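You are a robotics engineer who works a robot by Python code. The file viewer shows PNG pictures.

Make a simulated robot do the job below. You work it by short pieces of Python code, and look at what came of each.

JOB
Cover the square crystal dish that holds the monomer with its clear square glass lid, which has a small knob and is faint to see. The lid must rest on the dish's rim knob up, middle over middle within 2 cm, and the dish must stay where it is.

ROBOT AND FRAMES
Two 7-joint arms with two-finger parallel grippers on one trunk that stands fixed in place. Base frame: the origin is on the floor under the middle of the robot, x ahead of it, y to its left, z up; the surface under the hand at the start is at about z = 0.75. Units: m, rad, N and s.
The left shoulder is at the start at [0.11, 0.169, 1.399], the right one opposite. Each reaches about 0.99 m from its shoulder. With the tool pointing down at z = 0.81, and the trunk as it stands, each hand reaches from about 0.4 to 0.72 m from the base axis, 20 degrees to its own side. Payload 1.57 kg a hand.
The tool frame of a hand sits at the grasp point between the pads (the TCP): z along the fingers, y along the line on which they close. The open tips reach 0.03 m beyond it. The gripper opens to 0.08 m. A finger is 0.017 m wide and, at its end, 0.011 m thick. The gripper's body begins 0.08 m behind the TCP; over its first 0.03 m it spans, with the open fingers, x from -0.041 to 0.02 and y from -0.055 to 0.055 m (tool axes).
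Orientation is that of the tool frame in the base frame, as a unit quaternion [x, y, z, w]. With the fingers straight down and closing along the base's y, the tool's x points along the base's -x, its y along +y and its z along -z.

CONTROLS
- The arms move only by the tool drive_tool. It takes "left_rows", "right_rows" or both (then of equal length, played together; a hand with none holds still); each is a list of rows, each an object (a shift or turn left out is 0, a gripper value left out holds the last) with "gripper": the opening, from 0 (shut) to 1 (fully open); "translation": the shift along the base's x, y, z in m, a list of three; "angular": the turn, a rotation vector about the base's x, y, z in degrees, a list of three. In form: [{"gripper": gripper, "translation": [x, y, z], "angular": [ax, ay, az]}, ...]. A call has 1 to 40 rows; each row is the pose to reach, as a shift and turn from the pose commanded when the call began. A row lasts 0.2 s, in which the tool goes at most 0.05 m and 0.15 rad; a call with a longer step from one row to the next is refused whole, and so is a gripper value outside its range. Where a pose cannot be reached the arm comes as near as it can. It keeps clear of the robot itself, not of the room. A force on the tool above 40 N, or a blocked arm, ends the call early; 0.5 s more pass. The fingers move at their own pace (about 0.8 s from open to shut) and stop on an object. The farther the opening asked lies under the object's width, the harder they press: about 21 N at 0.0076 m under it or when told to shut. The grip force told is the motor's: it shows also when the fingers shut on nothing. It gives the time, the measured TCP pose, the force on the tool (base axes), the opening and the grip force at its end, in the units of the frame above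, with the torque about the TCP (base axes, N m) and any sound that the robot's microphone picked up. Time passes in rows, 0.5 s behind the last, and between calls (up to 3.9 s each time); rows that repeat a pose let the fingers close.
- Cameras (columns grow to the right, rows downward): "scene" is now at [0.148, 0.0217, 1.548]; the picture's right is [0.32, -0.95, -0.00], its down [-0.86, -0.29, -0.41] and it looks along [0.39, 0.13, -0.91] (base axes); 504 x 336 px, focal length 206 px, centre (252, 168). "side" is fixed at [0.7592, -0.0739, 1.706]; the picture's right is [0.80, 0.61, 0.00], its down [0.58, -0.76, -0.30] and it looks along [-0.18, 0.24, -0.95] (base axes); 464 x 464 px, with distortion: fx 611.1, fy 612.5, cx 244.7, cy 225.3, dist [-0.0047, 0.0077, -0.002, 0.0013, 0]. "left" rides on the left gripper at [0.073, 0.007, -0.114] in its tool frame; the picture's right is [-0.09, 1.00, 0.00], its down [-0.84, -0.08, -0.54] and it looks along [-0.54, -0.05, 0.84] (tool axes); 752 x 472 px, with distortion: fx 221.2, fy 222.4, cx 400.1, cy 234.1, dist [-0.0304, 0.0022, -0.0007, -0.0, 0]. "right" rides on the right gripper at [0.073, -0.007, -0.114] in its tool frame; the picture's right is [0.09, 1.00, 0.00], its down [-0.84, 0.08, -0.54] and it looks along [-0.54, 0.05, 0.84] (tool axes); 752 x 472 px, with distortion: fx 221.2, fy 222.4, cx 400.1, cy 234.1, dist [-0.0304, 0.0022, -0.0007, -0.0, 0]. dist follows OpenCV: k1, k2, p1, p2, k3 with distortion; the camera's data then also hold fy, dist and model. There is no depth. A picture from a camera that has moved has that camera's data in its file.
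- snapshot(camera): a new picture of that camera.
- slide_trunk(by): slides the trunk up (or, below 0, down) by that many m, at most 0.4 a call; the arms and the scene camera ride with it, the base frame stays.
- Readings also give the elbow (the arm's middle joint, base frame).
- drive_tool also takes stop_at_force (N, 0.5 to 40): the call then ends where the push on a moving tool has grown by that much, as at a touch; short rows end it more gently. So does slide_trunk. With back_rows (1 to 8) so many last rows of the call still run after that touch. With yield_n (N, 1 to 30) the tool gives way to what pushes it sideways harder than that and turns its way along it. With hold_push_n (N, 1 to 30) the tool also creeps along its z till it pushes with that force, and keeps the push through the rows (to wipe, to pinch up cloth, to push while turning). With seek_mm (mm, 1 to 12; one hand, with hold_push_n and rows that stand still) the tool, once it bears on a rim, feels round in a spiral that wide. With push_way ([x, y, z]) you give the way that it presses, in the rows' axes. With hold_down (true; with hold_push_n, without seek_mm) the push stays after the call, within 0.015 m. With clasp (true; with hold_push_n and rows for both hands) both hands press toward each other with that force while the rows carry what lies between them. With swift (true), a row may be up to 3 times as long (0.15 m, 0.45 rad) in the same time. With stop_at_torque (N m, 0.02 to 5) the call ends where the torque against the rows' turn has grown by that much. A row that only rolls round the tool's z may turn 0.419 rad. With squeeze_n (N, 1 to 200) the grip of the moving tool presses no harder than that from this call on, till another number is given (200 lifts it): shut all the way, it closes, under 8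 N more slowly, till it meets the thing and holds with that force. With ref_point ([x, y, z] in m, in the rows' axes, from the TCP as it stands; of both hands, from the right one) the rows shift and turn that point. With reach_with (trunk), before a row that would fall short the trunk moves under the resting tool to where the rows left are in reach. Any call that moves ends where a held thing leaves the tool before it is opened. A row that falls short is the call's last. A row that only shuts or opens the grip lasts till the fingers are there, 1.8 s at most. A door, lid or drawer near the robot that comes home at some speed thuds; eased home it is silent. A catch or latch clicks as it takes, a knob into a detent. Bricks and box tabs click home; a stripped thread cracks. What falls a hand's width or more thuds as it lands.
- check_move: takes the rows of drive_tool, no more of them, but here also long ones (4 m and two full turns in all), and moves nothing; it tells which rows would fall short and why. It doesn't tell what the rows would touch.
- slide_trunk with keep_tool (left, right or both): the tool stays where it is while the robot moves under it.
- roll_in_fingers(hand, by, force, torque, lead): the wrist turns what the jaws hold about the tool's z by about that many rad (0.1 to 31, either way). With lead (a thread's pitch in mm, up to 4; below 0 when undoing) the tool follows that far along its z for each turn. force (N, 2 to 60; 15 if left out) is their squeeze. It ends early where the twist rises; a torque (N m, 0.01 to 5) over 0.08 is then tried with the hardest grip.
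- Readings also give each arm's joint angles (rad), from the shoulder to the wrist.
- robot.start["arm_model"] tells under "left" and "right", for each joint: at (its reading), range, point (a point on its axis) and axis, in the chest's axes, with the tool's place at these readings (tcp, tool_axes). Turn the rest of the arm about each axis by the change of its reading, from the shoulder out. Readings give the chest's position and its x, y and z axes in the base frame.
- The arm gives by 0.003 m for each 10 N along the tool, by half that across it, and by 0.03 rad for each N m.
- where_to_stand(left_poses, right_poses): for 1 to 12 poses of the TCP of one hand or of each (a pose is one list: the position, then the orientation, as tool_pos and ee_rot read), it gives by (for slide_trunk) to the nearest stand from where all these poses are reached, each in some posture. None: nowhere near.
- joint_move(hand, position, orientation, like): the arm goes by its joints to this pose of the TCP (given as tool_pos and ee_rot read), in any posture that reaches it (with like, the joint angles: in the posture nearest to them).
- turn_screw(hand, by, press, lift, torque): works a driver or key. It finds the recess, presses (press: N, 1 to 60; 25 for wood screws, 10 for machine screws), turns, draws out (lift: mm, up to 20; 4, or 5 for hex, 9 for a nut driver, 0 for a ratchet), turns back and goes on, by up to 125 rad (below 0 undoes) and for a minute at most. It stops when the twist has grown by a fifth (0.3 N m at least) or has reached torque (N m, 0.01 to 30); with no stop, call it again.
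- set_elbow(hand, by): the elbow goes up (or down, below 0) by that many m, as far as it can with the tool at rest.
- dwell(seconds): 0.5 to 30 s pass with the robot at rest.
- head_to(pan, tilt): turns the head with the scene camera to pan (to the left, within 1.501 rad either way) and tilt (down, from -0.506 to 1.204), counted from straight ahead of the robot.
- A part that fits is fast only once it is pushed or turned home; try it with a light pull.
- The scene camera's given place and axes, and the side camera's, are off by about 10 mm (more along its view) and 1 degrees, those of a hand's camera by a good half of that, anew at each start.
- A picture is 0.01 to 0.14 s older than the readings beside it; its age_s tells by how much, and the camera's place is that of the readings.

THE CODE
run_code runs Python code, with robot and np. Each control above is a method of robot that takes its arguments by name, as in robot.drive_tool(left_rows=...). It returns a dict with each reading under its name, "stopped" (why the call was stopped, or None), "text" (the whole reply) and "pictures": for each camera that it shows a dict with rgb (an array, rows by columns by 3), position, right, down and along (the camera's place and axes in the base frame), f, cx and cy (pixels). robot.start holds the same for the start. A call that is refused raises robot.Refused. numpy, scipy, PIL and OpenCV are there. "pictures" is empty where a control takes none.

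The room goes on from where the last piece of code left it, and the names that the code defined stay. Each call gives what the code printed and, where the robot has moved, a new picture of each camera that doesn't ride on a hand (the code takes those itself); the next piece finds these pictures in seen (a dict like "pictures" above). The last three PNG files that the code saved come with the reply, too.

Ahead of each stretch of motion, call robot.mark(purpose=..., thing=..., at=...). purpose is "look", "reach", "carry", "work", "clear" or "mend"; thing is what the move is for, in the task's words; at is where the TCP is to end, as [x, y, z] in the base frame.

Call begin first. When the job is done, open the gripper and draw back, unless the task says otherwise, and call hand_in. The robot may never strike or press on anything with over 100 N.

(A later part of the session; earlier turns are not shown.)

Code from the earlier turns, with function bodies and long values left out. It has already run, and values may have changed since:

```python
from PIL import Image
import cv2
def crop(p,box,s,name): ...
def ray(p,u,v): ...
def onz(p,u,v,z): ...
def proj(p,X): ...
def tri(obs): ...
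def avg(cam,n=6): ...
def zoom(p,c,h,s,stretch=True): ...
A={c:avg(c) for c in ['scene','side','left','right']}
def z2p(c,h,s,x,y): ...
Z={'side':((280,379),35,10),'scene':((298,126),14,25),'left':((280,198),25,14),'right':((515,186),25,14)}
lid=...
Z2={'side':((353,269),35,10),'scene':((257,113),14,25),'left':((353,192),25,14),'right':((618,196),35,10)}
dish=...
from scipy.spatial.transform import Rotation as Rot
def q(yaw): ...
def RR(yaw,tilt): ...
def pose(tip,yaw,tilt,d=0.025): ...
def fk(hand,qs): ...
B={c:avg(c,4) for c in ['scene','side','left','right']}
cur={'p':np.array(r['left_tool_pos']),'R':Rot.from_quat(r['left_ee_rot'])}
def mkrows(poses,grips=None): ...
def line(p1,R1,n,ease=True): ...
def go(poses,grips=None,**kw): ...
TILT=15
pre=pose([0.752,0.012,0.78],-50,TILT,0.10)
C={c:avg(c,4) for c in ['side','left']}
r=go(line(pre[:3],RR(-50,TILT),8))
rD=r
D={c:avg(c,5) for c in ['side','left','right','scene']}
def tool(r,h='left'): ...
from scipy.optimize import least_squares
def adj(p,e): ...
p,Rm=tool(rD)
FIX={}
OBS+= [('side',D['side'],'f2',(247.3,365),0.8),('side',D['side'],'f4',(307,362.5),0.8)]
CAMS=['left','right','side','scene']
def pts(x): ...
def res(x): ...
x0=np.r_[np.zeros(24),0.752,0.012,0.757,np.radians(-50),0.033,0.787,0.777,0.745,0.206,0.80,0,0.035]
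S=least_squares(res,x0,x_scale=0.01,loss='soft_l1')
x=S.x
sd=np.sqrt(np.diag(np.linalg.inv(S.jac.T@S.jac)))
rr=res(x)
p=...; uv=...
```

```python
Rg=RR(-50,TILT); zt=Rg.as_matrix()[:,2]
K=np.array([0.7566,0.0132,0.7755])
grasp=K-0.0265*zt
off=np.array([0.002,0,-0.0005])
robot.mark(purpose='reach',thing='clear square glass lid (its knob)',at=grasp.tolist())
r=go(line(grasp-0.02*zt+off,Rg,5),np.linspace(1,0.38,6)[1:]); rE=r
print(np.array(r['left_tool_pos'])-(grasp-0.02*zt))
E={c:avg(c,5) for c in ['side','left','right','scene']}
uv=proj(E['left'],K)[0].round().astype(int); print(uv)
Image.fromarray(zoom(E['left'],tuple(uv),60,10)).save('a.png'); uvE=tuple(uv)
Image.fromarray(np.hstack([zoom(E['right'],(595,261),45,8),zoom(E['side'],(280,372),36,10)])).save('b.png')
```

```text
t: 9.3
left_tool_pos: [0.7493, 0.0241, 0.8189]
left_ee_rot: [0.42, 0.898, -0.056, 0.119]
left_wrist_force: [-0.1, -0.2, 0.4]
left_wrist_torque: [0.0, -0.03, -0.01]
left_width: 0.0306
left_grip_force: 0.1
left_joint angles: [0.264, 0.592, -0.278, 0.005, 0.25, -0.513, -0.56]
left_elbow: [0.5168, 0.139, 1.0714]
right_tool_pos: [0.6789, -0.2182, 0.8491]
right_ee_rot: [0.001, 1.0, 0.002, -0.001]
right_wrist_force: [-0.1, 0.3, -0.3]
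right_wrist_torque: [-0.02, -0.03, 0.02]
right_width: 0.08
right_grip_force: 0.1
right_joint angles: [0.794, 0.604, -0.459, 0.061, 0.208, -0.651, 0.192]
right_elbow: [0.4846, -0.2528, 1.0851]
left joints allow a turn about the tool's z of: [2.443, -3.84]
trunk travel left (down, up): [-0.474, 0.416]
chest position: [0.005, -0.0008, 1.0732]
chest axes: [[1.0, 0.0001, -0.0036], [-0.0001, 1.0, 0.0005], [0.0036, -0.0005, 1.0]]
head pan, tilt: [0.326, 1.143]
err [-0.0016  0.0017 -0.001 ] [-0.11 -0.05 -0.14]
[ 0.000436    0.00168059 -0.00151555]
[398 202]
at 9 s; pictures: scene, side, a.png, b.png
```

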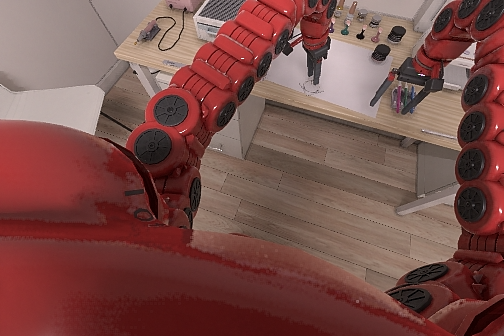

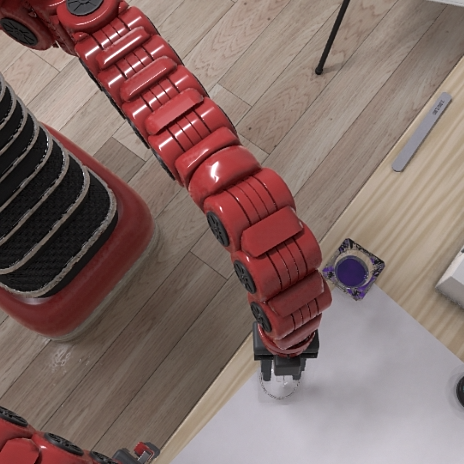

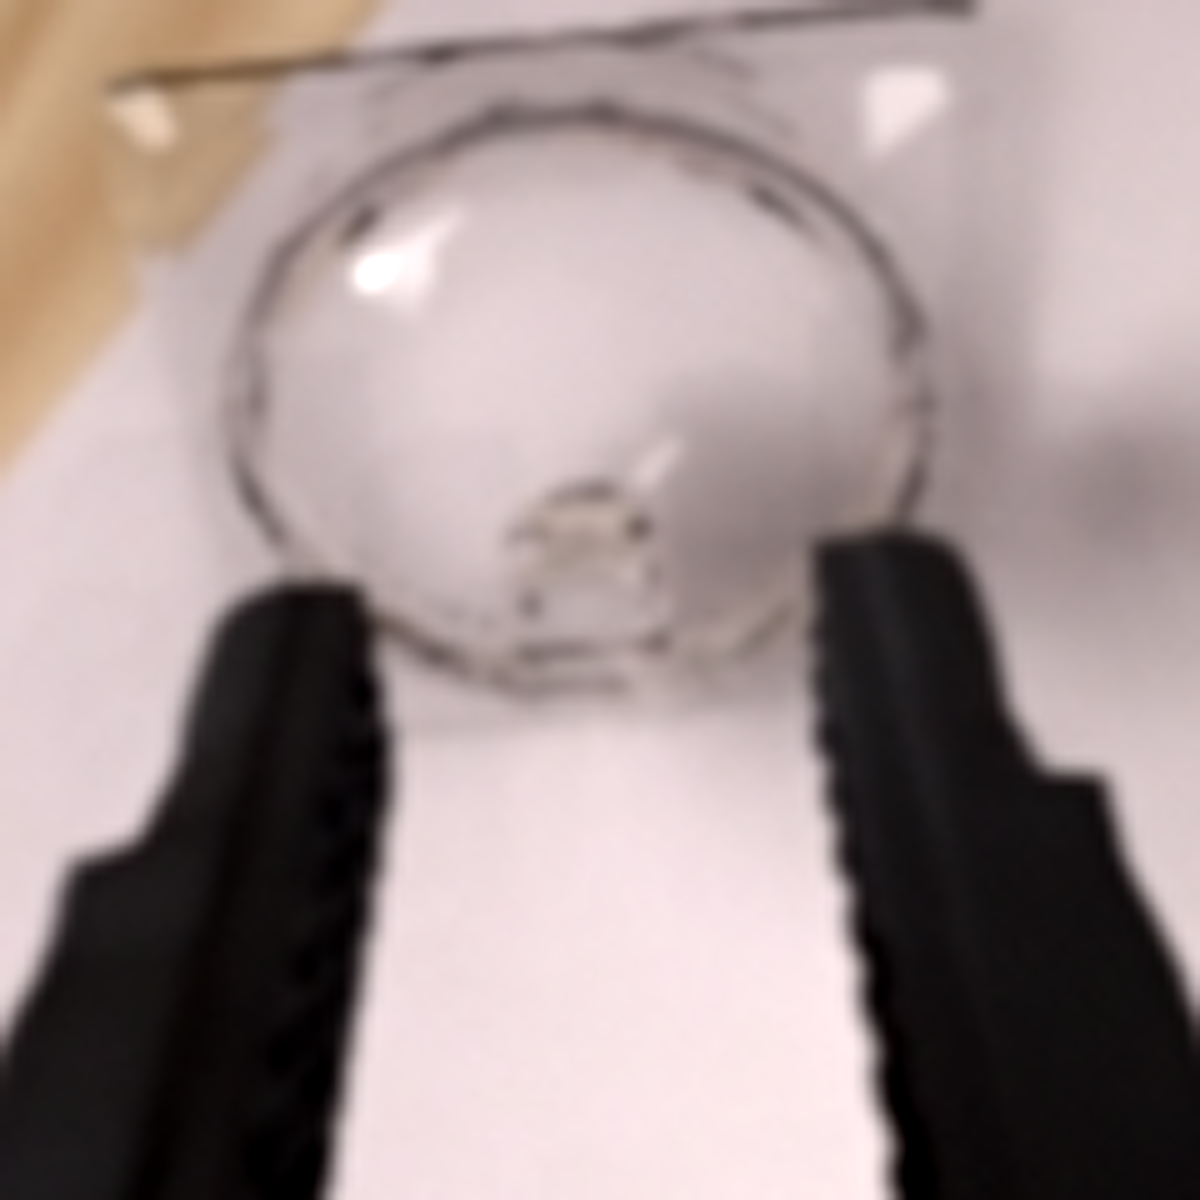

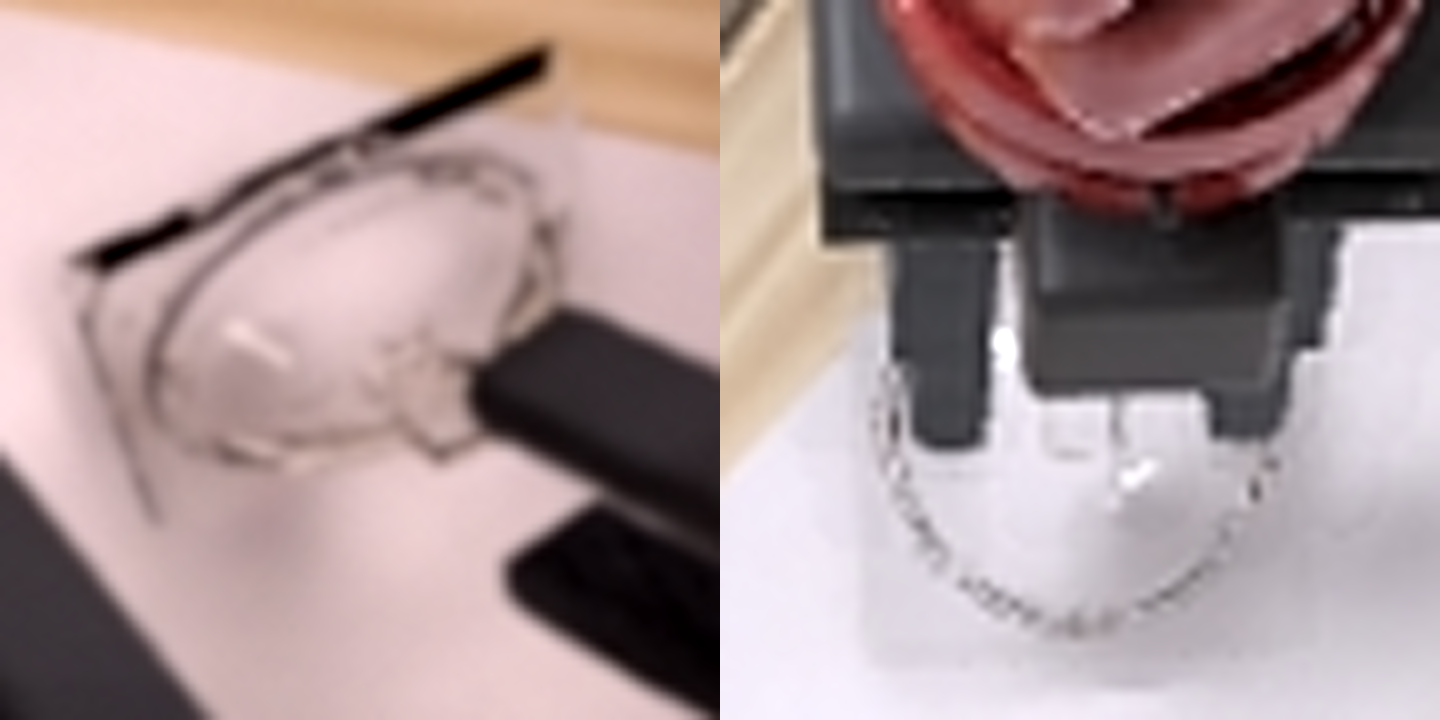

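```python
for k,xy in {'Lnear':(100,88),'L+y':(980,2),'ktop':(592,615),'kbase':(582,530)}.items(): OBS.append(('left',E['left'],k,z2p(uvE,60,10,*xy),0.7))
p,Rm=tool(rE); w=0.0153
for nm,tp,xy in [('g1',[.0085,-w,.03],(362,585)),('g3',[.0085,w,.03],(810,540))]:
    FIX[nm]=p+Rm@tp; OBS.append(('left',E['left'],nm,z2p(uvE,60,10,*xy),0.7))
for nm,tp,xy in [('g2',[-.0085,-w,.03],(268,450)),('g4',[-.0085,w,.03],(492,440))]:
    FIX[nm]=p+Rm@tp; OBS.append(('side',E['side'],nm,z2p((280,372),36,10,*xy),0.7))
for k,xy in {'L-y':(62,262),'Lnear':(555,40),'Lfar':(160,530),'kbase':(402,368)}.items(): OBS.append(('right',E['right'],k,z2p((595,261),45,8,*xy),0.8))
S=least_squares(res,x,x_scale=0.01,loss='soft_l1'); x=S.x
sd=np.sqrt(np.diag(np.linalg.inv(S.jac.T@S.jac)))
print(x[:24].reshape(4,6).round(4)); print(x[24:].round(4),np.degrees(x[[27,34]])); print(sd[24:].round(4))
rr=res(x)
for j,(c,pp,k,uv,s) in list(enumerate(OBS))[-12:]: print(c,k,(rr[2*j:2*j+2]*s).round(1),end='; ')
im=zoom(E['right'],(595,261),45,8).copy(); pa=adj(E['right'],x[6:12])
def dot(im,pa,X,c,h,s,col):
    uv=proj(pa,X)[0]; cv2.circle(im,(int((uv[0]-c[0]+h+.5)*s),int((uv[1]-c[1]+h+.5)*s)),4,col,-1)
for sy in(-1,1):
    for xx in(-.0085,.0085):
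        for yy in (w,w+0.009): dot(im,pa,p+Rm@[xx,sy*yy,.03],(595,261),45,8,(0,255,0))
for k,X in pts(x).items():
    if k[0] in 'Lk': dot(im,pa,X,(595,261),45,8,(255,0,0))
Image.fromarray(im).save('a.png')
print('knob top in tool',Rm.T@(pts(x)['ktop']-p),'base',Rm.T@(pts(x)['kbase']-p))
```

```text
[[-0.0001  0.0012 -0.0006  0.0043  0.0064  0.0013]
 [-0.0068  0.0052  0.0053 -0.0085 -0.0097 -0.004 ]
 [ 0.0024 -0.0005  0.0079  0.0089 -0.0066 -0.0105]
 [-0.0024  0.     -0.0016  0.0014 -0.0043 -0.0061]]
[ 0.7559  0.0143  0.7542 -0.8688  0.0332  0.7787  0.7685  0.7461  0.2124
  0.7916  0.0248  0.0355] [-49.78019383   1.42362699]
[0.0006 0.0007 0.0013 0.007  0.0003 0.0012 0.0013 0.0015 0.001  0.0023
 0.0181 0.0006]
left Lnear [-0.2  1.4]; left L+y [0.4 1. ]; left ktop [-0.3  0. ]; left kbase [0.4 0.4]; left g1 [ 1.5 -0.3]; left g3 [-0.4  0.5]; side g2 [ 0.7 -0.8]; side g4 [-0.5 -0.5]; right L-y [-0.4  0.1]; right Lnear [-1.2 -0.1]; right Lfar [-0.4 -0.4]; right kbase [ 0.1 -0.1]; knob top in tool [-0.00086771 -0.0011715   0.04189241] base [ 0.00178034 -0.00116524  0.05169709]
at 9 s; pictures: a.png
```

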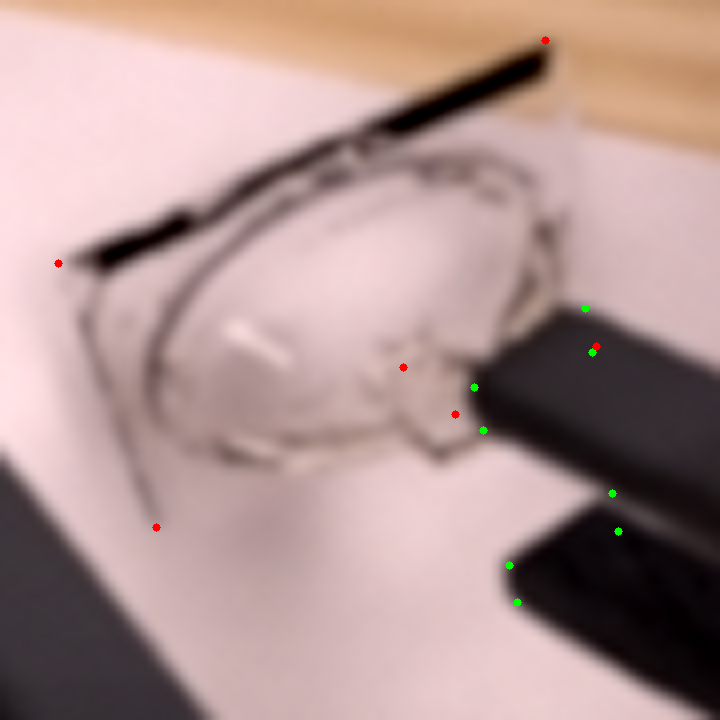

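```python
d=Rm@np.array([0.0003,-0.0012,0.019])
robot.mark(purpose='reach',thing='clear square glass lid (its knob)',at=(p+d).round(4).tolist())
r=go(line(cur['p']+d,cur['R'],4),stop_at_force=3)
print('aim',p+d)
if r['stopped'] is None and np.linalg.norm(np.array(r['left_tool_pos'])-(p+d))<0.0025:
    r=go([(cur['p'],cur['R'])],[0.0],squeeze_n=15)
rF=r
F={c:avg(c,4) for c in ['side','left','right']}
Image.fromarray(zoom(F['left'],uvE,70,8)).save('a.png')
Image.fromarray(np.hstack([zoom(F['right'],(595,261),45,8),zoom(F['side'],(280,372),36,10)])).save('b.png')
```

```text
t: 10.6
left_tool_pos: [0.7533, 0.0186, 0.8018]
left_ee_rot: [0.42, 0.898, -0.054, 0.12]
left_wrist_force: [-0.3, -0.2, 0.4]
left_wrist_torque: [0.06, 0.03, -0.01]
left_width: 0.0306
left_grip_force: 0.1
left_joint angles: [0.236, 0.583, -0.265, -0.002, 0.232, -0.497, -0.569]
left_elbow: [0.521, 0.1343, 1.0567]
right_tool_pos: [0.6789, -0.2182, 0.849]
right_ee_rot: [0.001, 1.0, 0.002, -0.001]
right_wrist_force: [0.9, -0.4, 0.3]
right_wrist_torque: [0.04, 0.03, 0.03]
right_width: 0.08
right_grip_force: 0.0
right_joint angles: [0.794, 0.604, -0.459, 0.061, 0.208, -0.651, 0.192]
right_elbow: [0.4846, -0.2528, 1.0851]
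left joints allow a turn about the tool's z of: [2.443, -3.84]
trunk travel left (down, up): [-0.474, 0.416]
chest position: [0.005, -0.0008, 1.0732]
chest axes: [[1.0, 0.0, -0.0037], [0.0, 1.0, 0.0005], [0.0037, -0.0005, 1.0]]
head pan, tilt: [0.326, 1.143]
err [0.0004 0.0005 0.0003] [ 0.05 -0.24 -0.1 ]
aim [0.75135992 0.01974332 0.80047974]
at 11 s; pictures: scene, side, a.png, b.png
```

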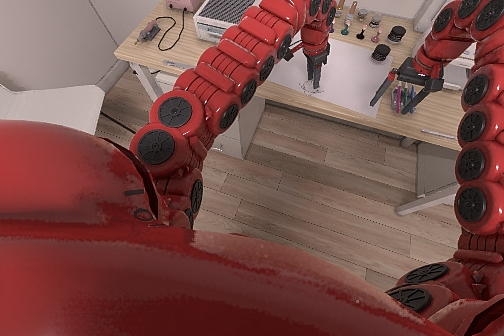

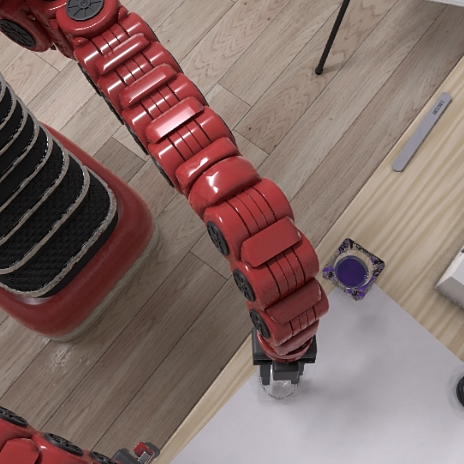

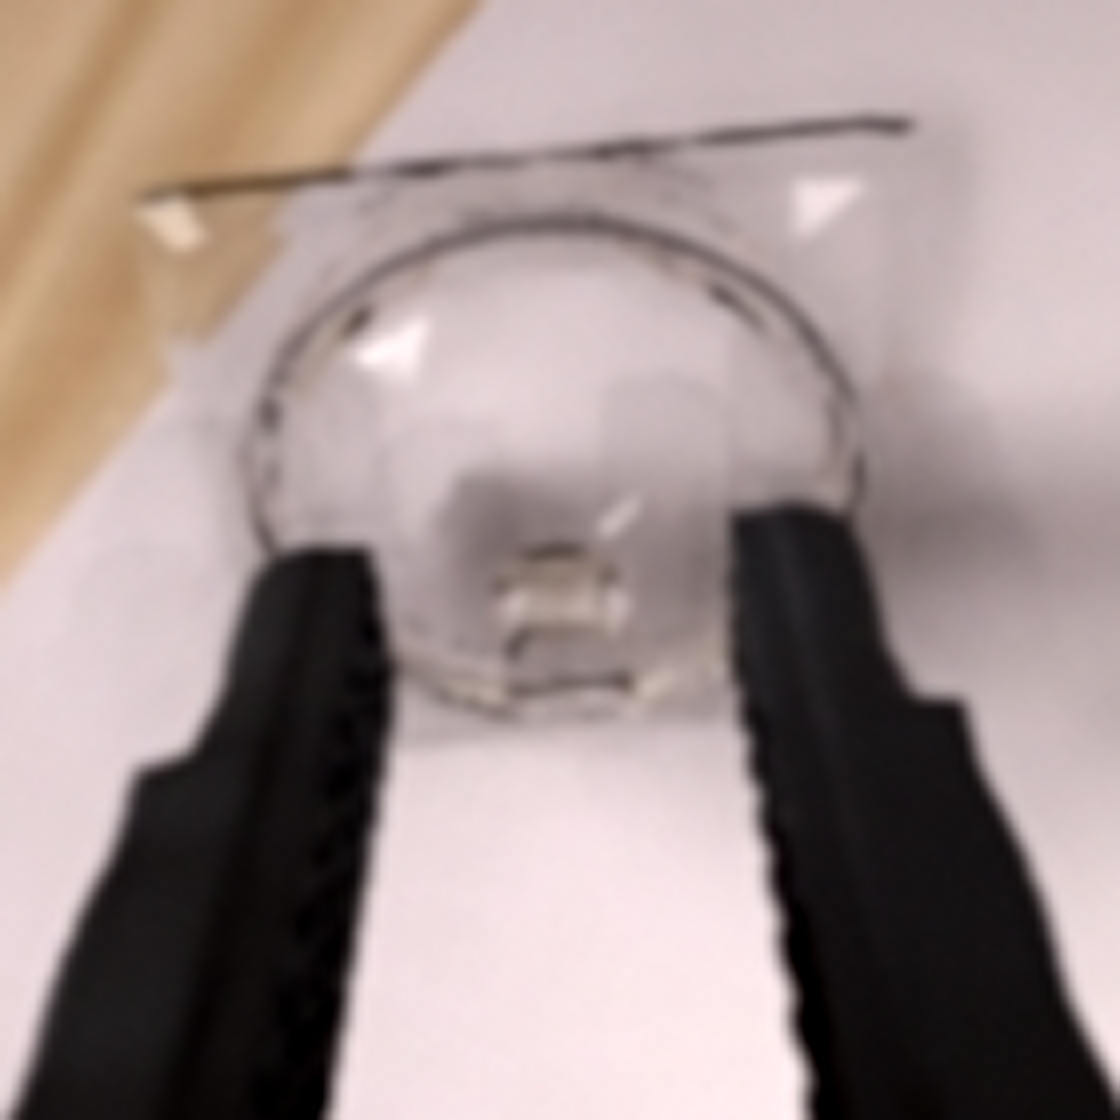

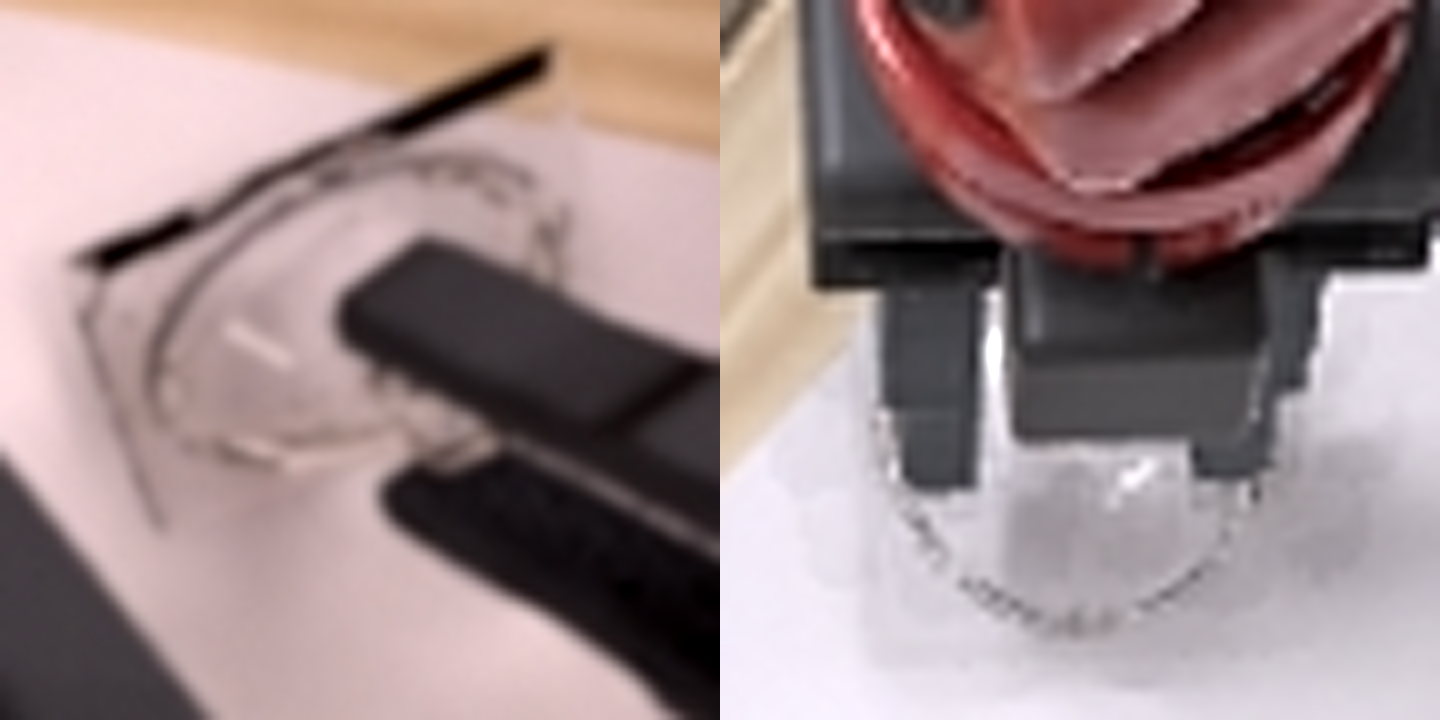

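```python
robot.mark(purpose='reach',thing='clear square glass lid (its knob)',at=[0.7523,0.0195,0.8005])
pt=cur['p']+np.array([-0.001,0.001,-0.0013])
r=go([(pt,cur['R']),(pt,cur['R'])],[0.28,0.0],squeeze_n=15); rG=r
G={c:avg(c,4) for c in ['side','left','right']}
Image.fromarray(zoom(G['left'],uvE,70,8)).save('a.png')
Image.fromarray(np.hstack([zoom(G['right'],(595,261),45,8),zoom(G['side'],(280,372),36,10)])).save('b.png')
```

```text
t: 11.9
left_tool_pos: [0.7513, 0.0196, 0.8015]
left_ee_rot: [0.42, 0.898, -0.054, 0.12]
left_wrist_force: [0.2, -0.6, 3.1]
left_wrist_torque: [-0.03, 0.02, 0.01]
left_width: 0.0115
left_grip_force: 13.1
left_joint angles: [0.237, 0.583, -0.267, -0.002, 0.232, -0.499, -0.569]
left_elbow: [0.521, 0.1343, 1.0567]
right_tool_pos: [0.6784, -0.217, 0.8498]
right_ee_rot: [0.001, 1.0, 0.002, -0.001]
right_wrist_force: [0.1, 0.0, 0.4]
right_wrist_torque: [0.01, 0.04, 0.0]
right_width: 0.08
right_grip_force: 0.0
right_joint angles: [0.792, 0.604, -0.459, 0.061, 0.208, -0.651, 0.19]
right_elbow: [0.4846, -0.2528, 1.0851]
left joints allow a turn about the tool's z of: [2.443, -3.665]
trunk travel left (down, up): [-0.474, 0.416]
chest position: [0.0046, -0.0008, 1.0732]
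chest axes: [[1.0, 0.0, -0.0032], [0.0, 1.0, 0.0005], [0.0032, -0.0005, 1.0]]
head pan, tilt: [0.326, 1.143]
err [-0.0006  0.0005  0.0013] [ 0.05 -0.24 -0.1 ]
at 12 s; pictures: scene, side, a.png, b.png
```

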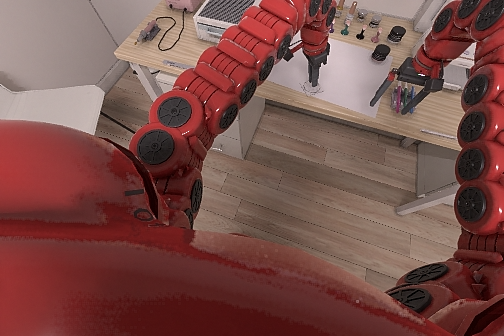

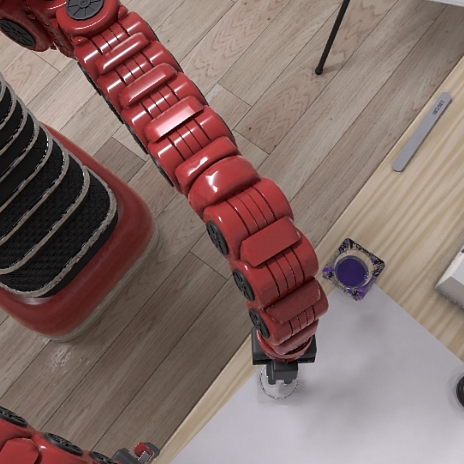

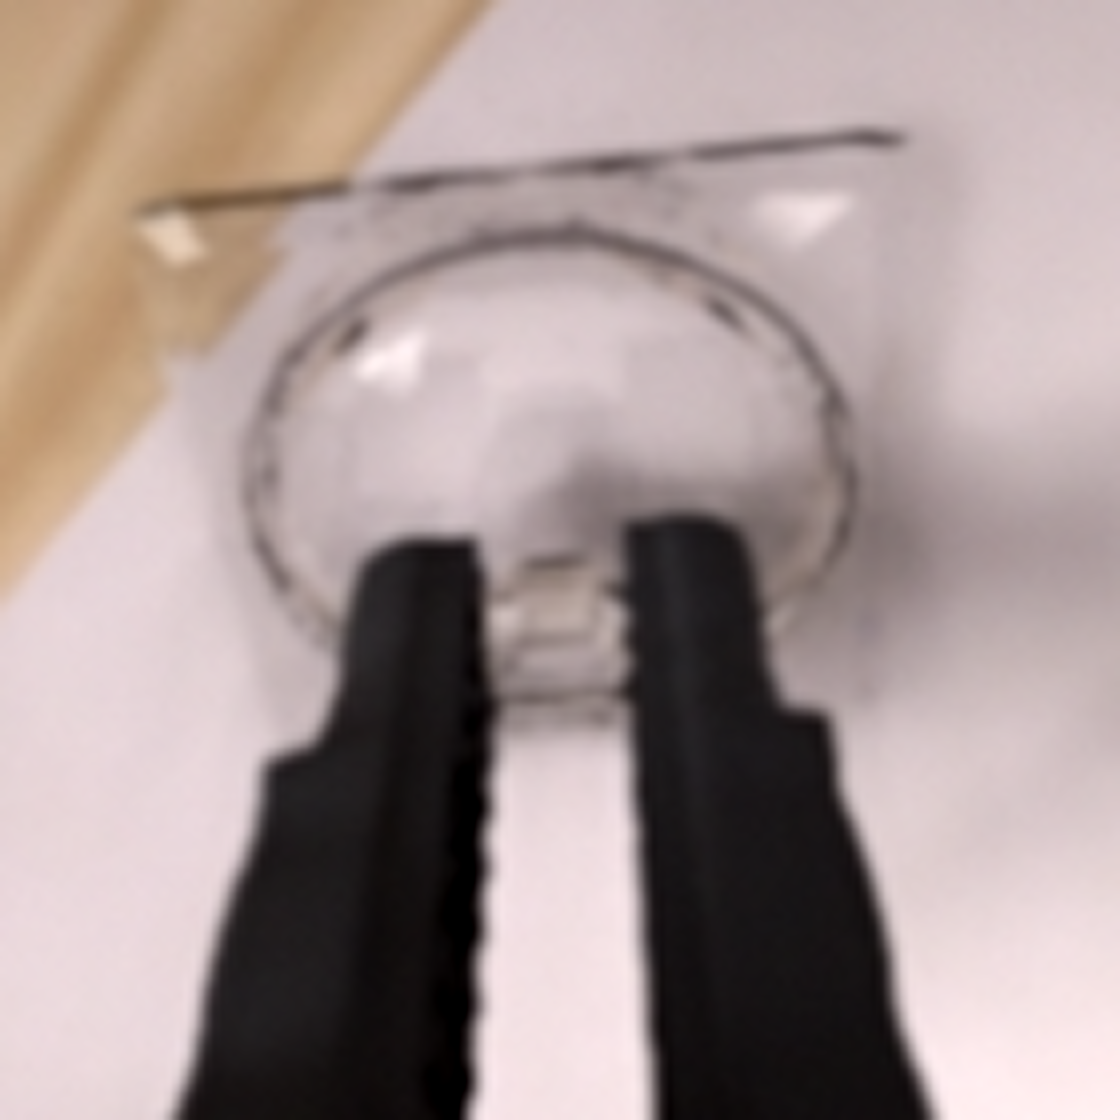

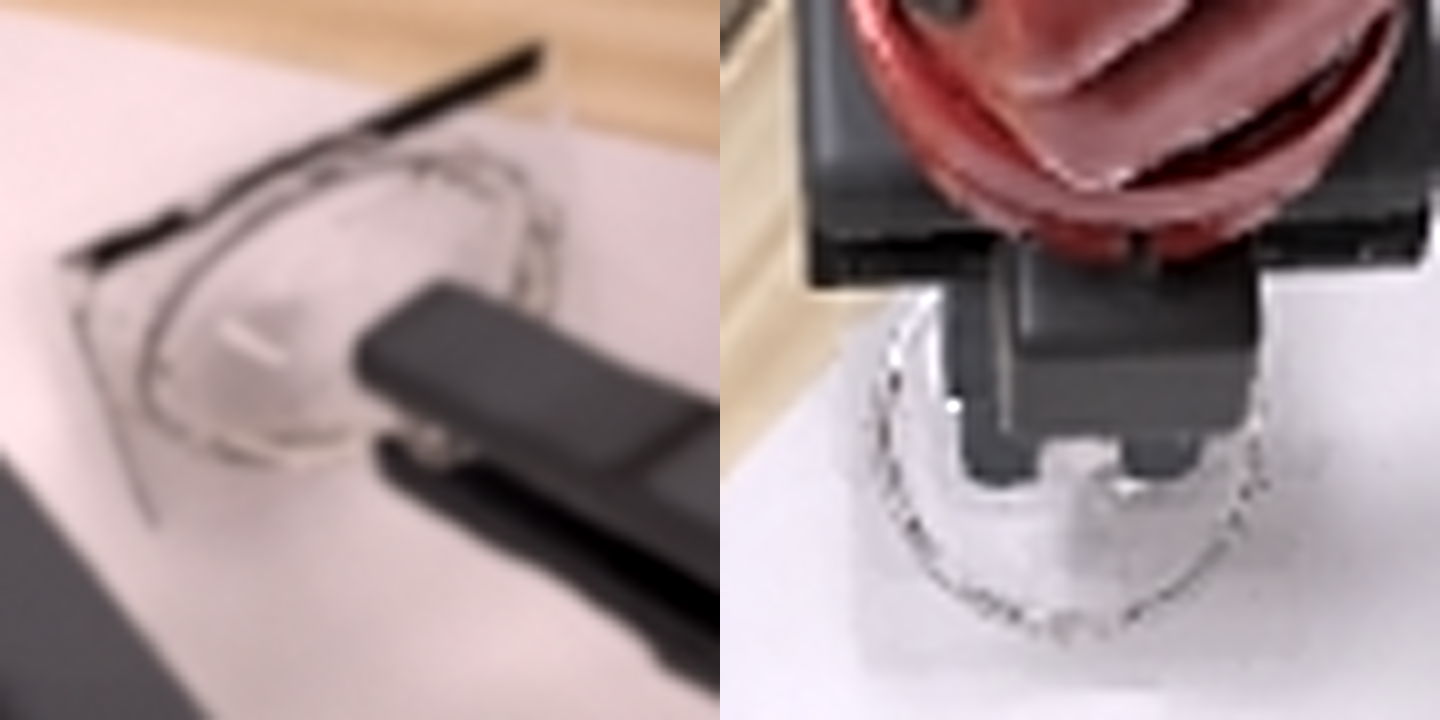

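```python
pG,RG=tool(rG)
lt=RG.T@(np.array([0.7559,0.0143,0.7542])-pG); lt[1]=0; print('lid centre in tool',lt)
dyaw=1.4+49.8
Rend=Rot.from_euler('z',dyaw,degrees=True)*cur['R']
dishc=np.array([0.7461,0.2124,0.7916])
L0=cur['p']+cur['R'].as_matrix()@lt
L1=np.array([dishc[0],dishc[1],dishc[2]+0.003+0.022])
from scipy.interpolate import PchipInterpolator as PI
n=16; ts=np.arange(1,n+1)/n
sx=PI([0,0.15,0.3,0.55,0.8,0.93,1],[0,0.0,0.10,0.52,0.92,0.99,1.0])(ts)
zz=PI([0,0.08,0.2,0.4,0.6,0.8,1],[L0[2],L0[2]+0.008,L0[2]+0.035,0.826,0.833,0.829,L1[2]])(ts)
ps=[]
for s,z in zip(sx,zz):
    Rr=Rot.from_euler('z',dyaw*s,degrees=True)*cur['R']; Lc=L0+s*(L1-L0); Lc[2]=z
    ps.append((Lc-Rr.as_matrix()@lt,Rr))
print(np.round([p for p,_ in ps],3), np.diff(sx).max()*np.radians(dyaw))
chk=robot.check_move(left_rows=mkrows(ps))['text']; print(chk)
if 'every row' in chk:
    robot.mark(purpose='carry',thing='clear square glass lid, onto the crystal dish',at=(ps[-1][0]-[0,0,0.022]).round(4).tolist())
    r=go(ps); rH=r
    H={c:avg(c,5) for c in ['side','left','right','scene']}
    Image.fromarray(zoom(H['left'],(398,190),70,8)).save('a.png')
    uvr=tuple(proj(H['right'],dishc)[0].round().astype(int)); print(uvr)
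    Image.fromarray(np.hstack([zoom(H['right'],(min(uvr[0],706),uvr[1]),45,8),zoom(H['side'],(353,269),45,8)])).save('b.png')
```

```text
lid centre in tool [0.00556456 0.         0.04749287]
[[0.752 0.019 0.806]
 [0.752 0.019 0.817]
 [0.752 0.021 0.832]
 [0.751 0.029 0.846]
 [0.75  0.041 0.861]
 [0.749 0.058 0.871]
 [0.747 0.079 0.875]
 [0.746 0.103 0.878]
 [0.744 0.124 0.88 ]
 [0.743 0.146 0.88 ]
 [0.742 0.168 0.879]
 [0.741 0.187 0.878]
 [0.74  0.199 0.876]
 [0.739 0.206 0.873]
 [0.739 0.211 0.869]
 [0.739 0.212 0.864]] 0.1072066208319267
every row is in reach
t: 16.4
left_tool_pos: [0.7386, 0.213, 0.8633]
left_ee_rot: [-0.01, 0.991, 0.002, 0.131]
left_wrist_force: [0.6, -0.1, -0.4]
left_wrist_torque: [-0.01, 0.0, 0.0]
left_width: 0.0114
left_grip_force: 12.6
left_joint angles: [0.85, 0.66, -0.506, 0.003, 0.293, -0.511, 0.22]
left_elbow: [0.4769, 0.2487, 1.1051]
right_tool_pos: [0.6786, -0.2166, 0.8497]
right_ee_rot: [0.001, 1.0, 0.001, -0.001]
right_wrist_force: [-0.6, 0.3, 0.4]
right_wrist_torque: [-0.01, 0.0, 0.02]
right_width: 0.08
right_grip_force: 0.1
right_joint angles: [0.792, 0.604, -0.459, 0.061, 0.208, -0.651, 0.192]
right_elbow: [0.4846, -0.2528, 1.0851]
left joints allow a turn about the tool's z of: [3.142, -2.793]
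trunk travel left (down, up): [-0.474, 0.416]
chest position: [0.0049, -0.0003, 1.0732]
chest axes: [[1.0, 0.0, -0.0036], [0.0, 1.0, 0.0], [0.0036, 0.0, 1.0]]
head pan, tilt: [0.326, 1.143]
err [-0.0006  0.0007 -0.0006] [ 0.08 -0.06 -0.03]
(np.int64(756), np.int64(282))
at 16 s; pictures: scene, side, a.png, b.png
```

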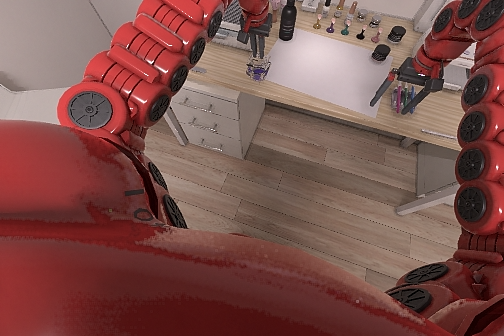

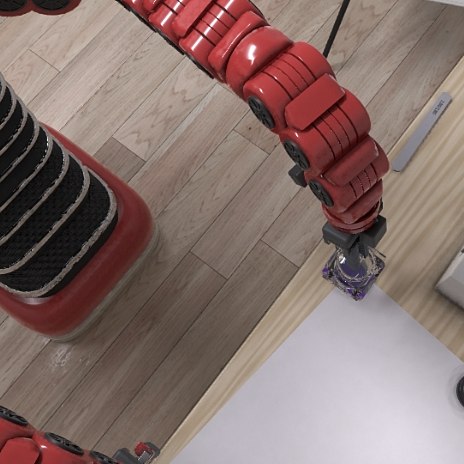

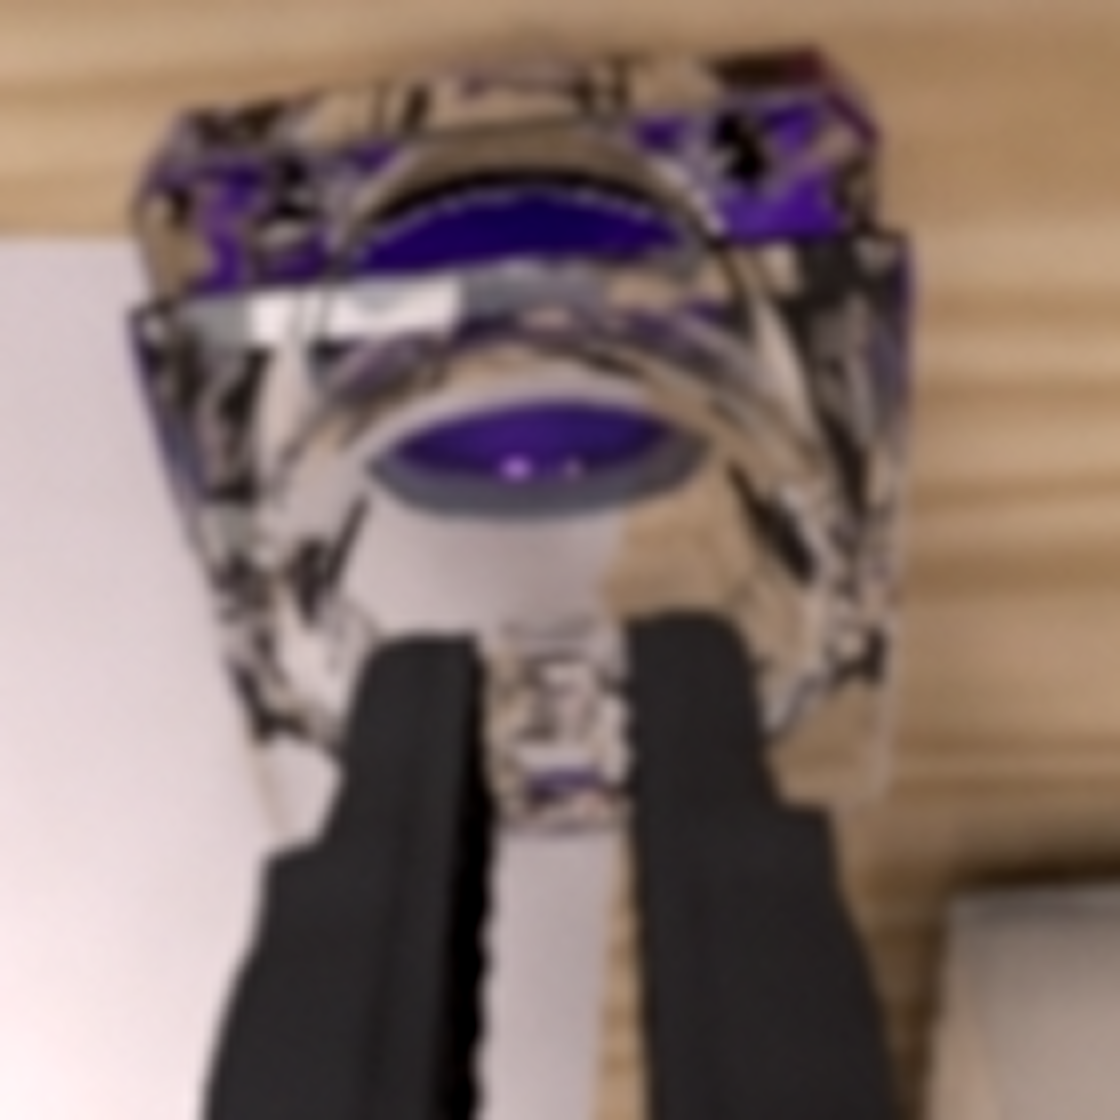

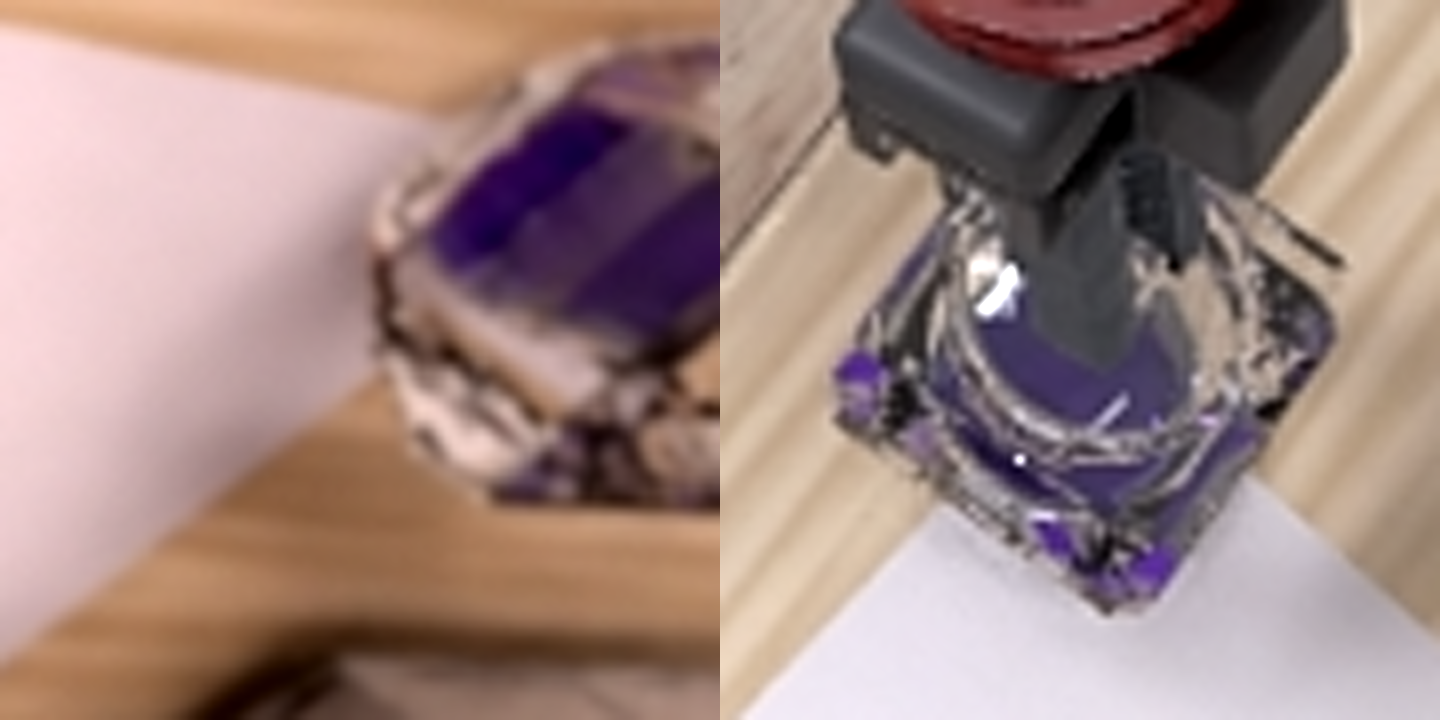

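```python
pH,RH=tool(rH); LC=pH+RH@lt; print('lid centre',LC)
def overlay(p,ci,c,h,s,sqs):
    im=zoom(p,c,h,s).copy(); pa=adj(p,x[6*ci:6*ci+6])
    for (cx,cy,z,yaw,hh,col) in sqs:
        co,si=np.cos(yaw),np.sin(yaw)
        X=[[cx+hh*(a*co-b*si),cy+hh*(a*si+b*co),z] for a,b in [(-1,-1),(-1,1),(1,1),(1,-1)]]
        uv=(proj(pa,X)-np.array(c)+h+.5)*s
        cv2.polylines(im,[uv.astype(np.int32)],True,col,1,cv2.LINE_AA)
    return im
sq=[(*dishc,0.0248,0.0355,(0,255,0)),(dishc[0],dishc[1],0.751,0.0248,0.0355,(0,255,255))]
Image.fromarray(overlay(H['left'],0,(398,185),70,8,sq+[(*LC,0.0248,0.0332,(255,0,0))])).save('a.png')
Image.fromarray(np.vstack([np.hstack([overlay(A['side'],2,(353,269),40,8,sq),overlay(H['side'],2,(353,269),40,8,sq+[(*LC,0.0248,0.0332,(255,0,0))])]),np.hstack([overlay(C['left'],0,(412,198),40,8,sq),overlay(H['scene'],3,(258,68),20,16,sq+[(*LC,0.0248,0.0332,(255,0,0))])])])).save('b.png')
```

```text
lid centre [0.74556498 0.21320545 0.81599266]
at 16 s; pictures: a.png, b.png
```

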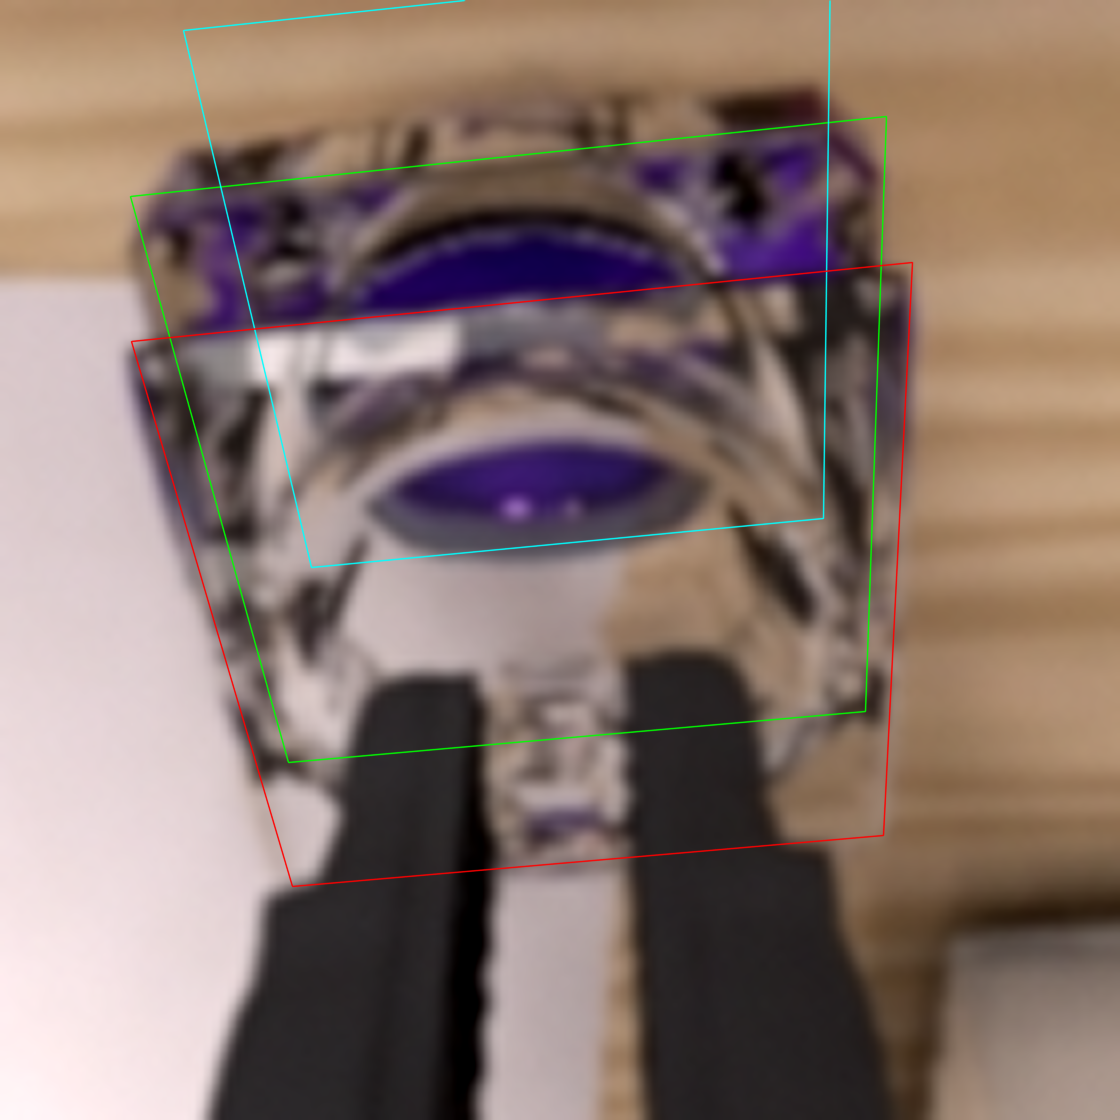

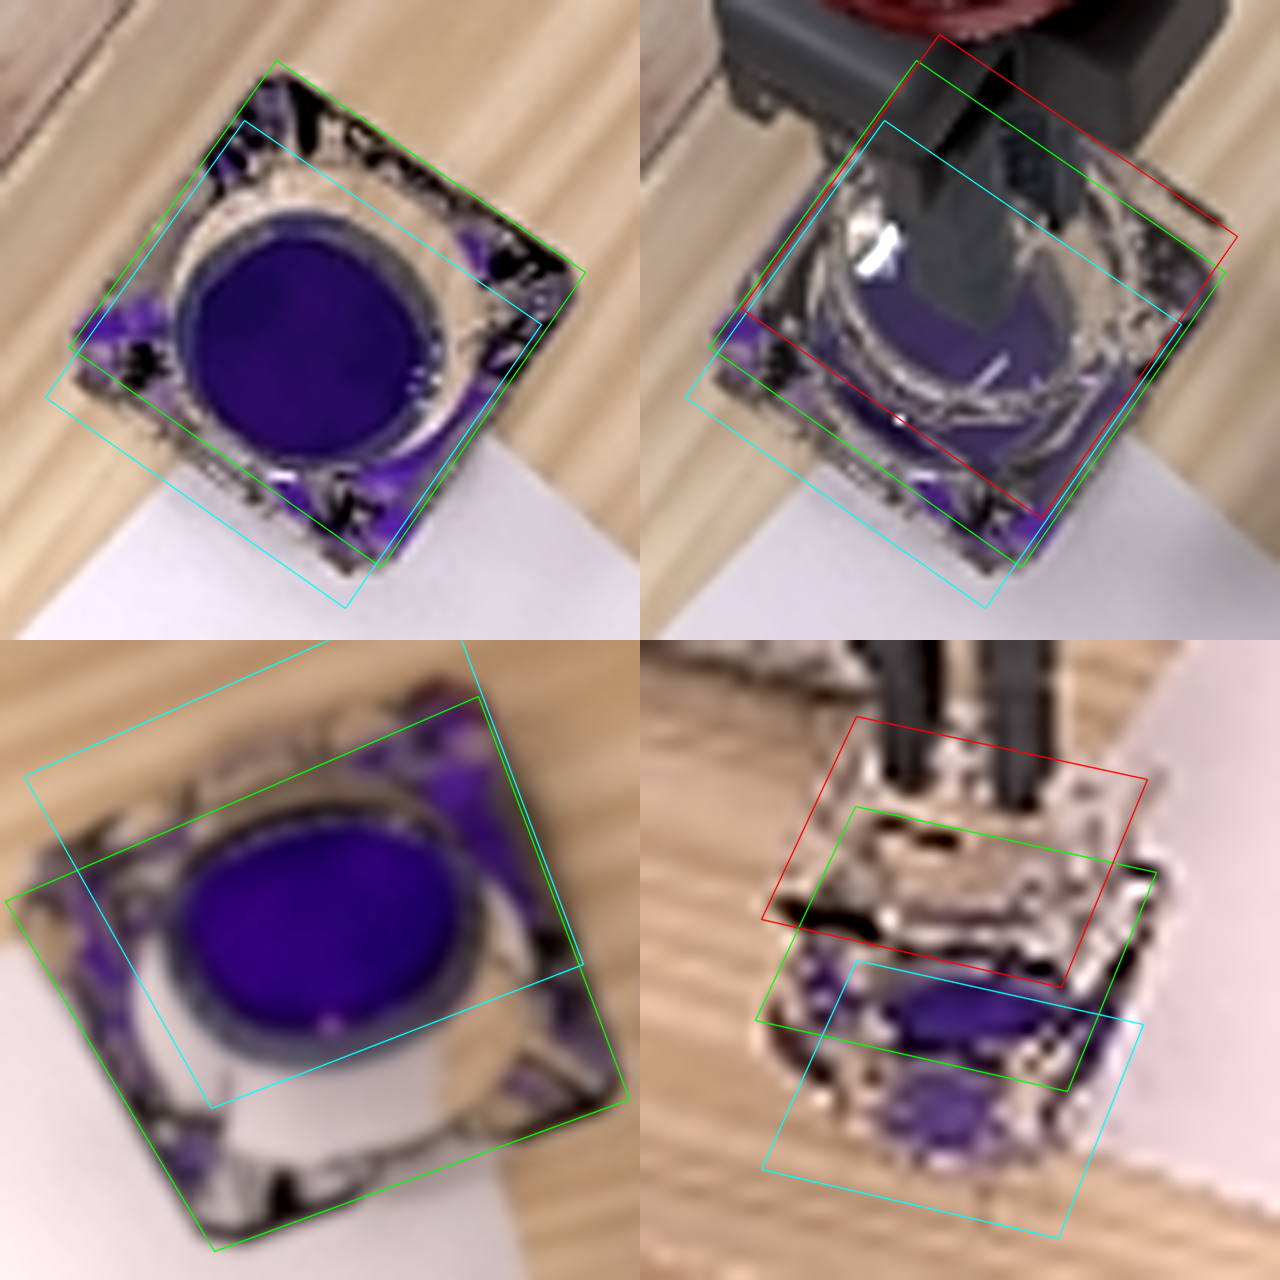

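```python
dxy=np.array([0.7465,0.2123])-LC[:2]
dz=[0.004,0.009,0.013,0.016,0.018]+list(np.arange(0.019,0.0305,0.001))
ps=[(cur['p']+np.r_[dxy*min(1,(i+1)/3),-d],cur['R']) for i,d in enumerate(dz)]
robot.mark(purpose='carry',thing='clear square glass lid, onto the rim of the crystal dish',at=(pH+np.r_[dxy,-0.024]).round(4).tolist())
r=go(ps,stop_at_force=2); rI=r; print(r['stopped'])
pI,RI=tool(rI); LC2=pI+RI@lt; print('lid centre',LC2)
I={c:avg(c,5) for c in ['side','left','scene']}
Image.fromarray(overlay(I['left'],0,(398,195),70,8,sq[:1]+[(*LC2,0.0248,0.0332,(255,0,0))])).save('a.png')
Image.fromarray(np.hstack([zoom(I['side'],(353,269),40,8),zoom(I['scene'],(258,68),20,16)])).save('b.png')
```

```text
t: 18.9
left_tool_pos: [0.7401, 0.211, 0.8442]
left_ee_rot: [-0.01, 0.991, 0.002, 0.132]
left_wrist_force: [-0.4, 0.3, 2.4]
left_wrist_torque: [-0.06, 0.05, 0.01]
left_width: 0.0114
left_grip_force: 13.0
left_joint angles: [0.845, 0.654, -0.511, -0.01, 0.279, -0.49, 0.218]
left_elbow: [0.4803, 0.2477, 1.097]
right_tool_pos: [0.6784, -0.2165, 0.8498]
right_ee_rot: [0.001, 1.0, 0.001, -0.001]
right_wrist_force: [0.2, 0.1, -0.1]
right_wrist_torque: [0.01, -0.01, 0.01]
right_width: 0.08
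right_grip_force: 0.0
right_joint angles: [0.792, 0.604, -0.459, 0.061, 0.208, -0.651, 0.19]
right_elbow: [0.4846, -0.2528, 1.0851]
left joints allow a turn about the tool's z of: [3.142, -2.793]
trunk travel left (down, up): [-0.472, 0.418]
chest position: [0.0046, -0.0003, 1.0732]
chest axes: [[1.0, 0.0001, -0.0032], [-0.0001, 1.0, 0.0], [0.0032, 0.0, 1.0]]
head pan, tilt: [0.326, 1.143]
stopped in row 10 (left hand): the force on the tool changed by as much as was asked; the commanded pose now lies on the row's line, as far along as the tool got
err [-0.     -0.0003  0.0103] [ 0.08 -0.17 -0.03]
stopped in row 10 (left hand): the force on the tool changed by as much as was asked; the commanded pose now lies on the row's line, as far along as the tool got
lid centre [0.74715878 0.21120637 0.79690657]
at 19 s; pictures: scene, side, a.png, b.png
```

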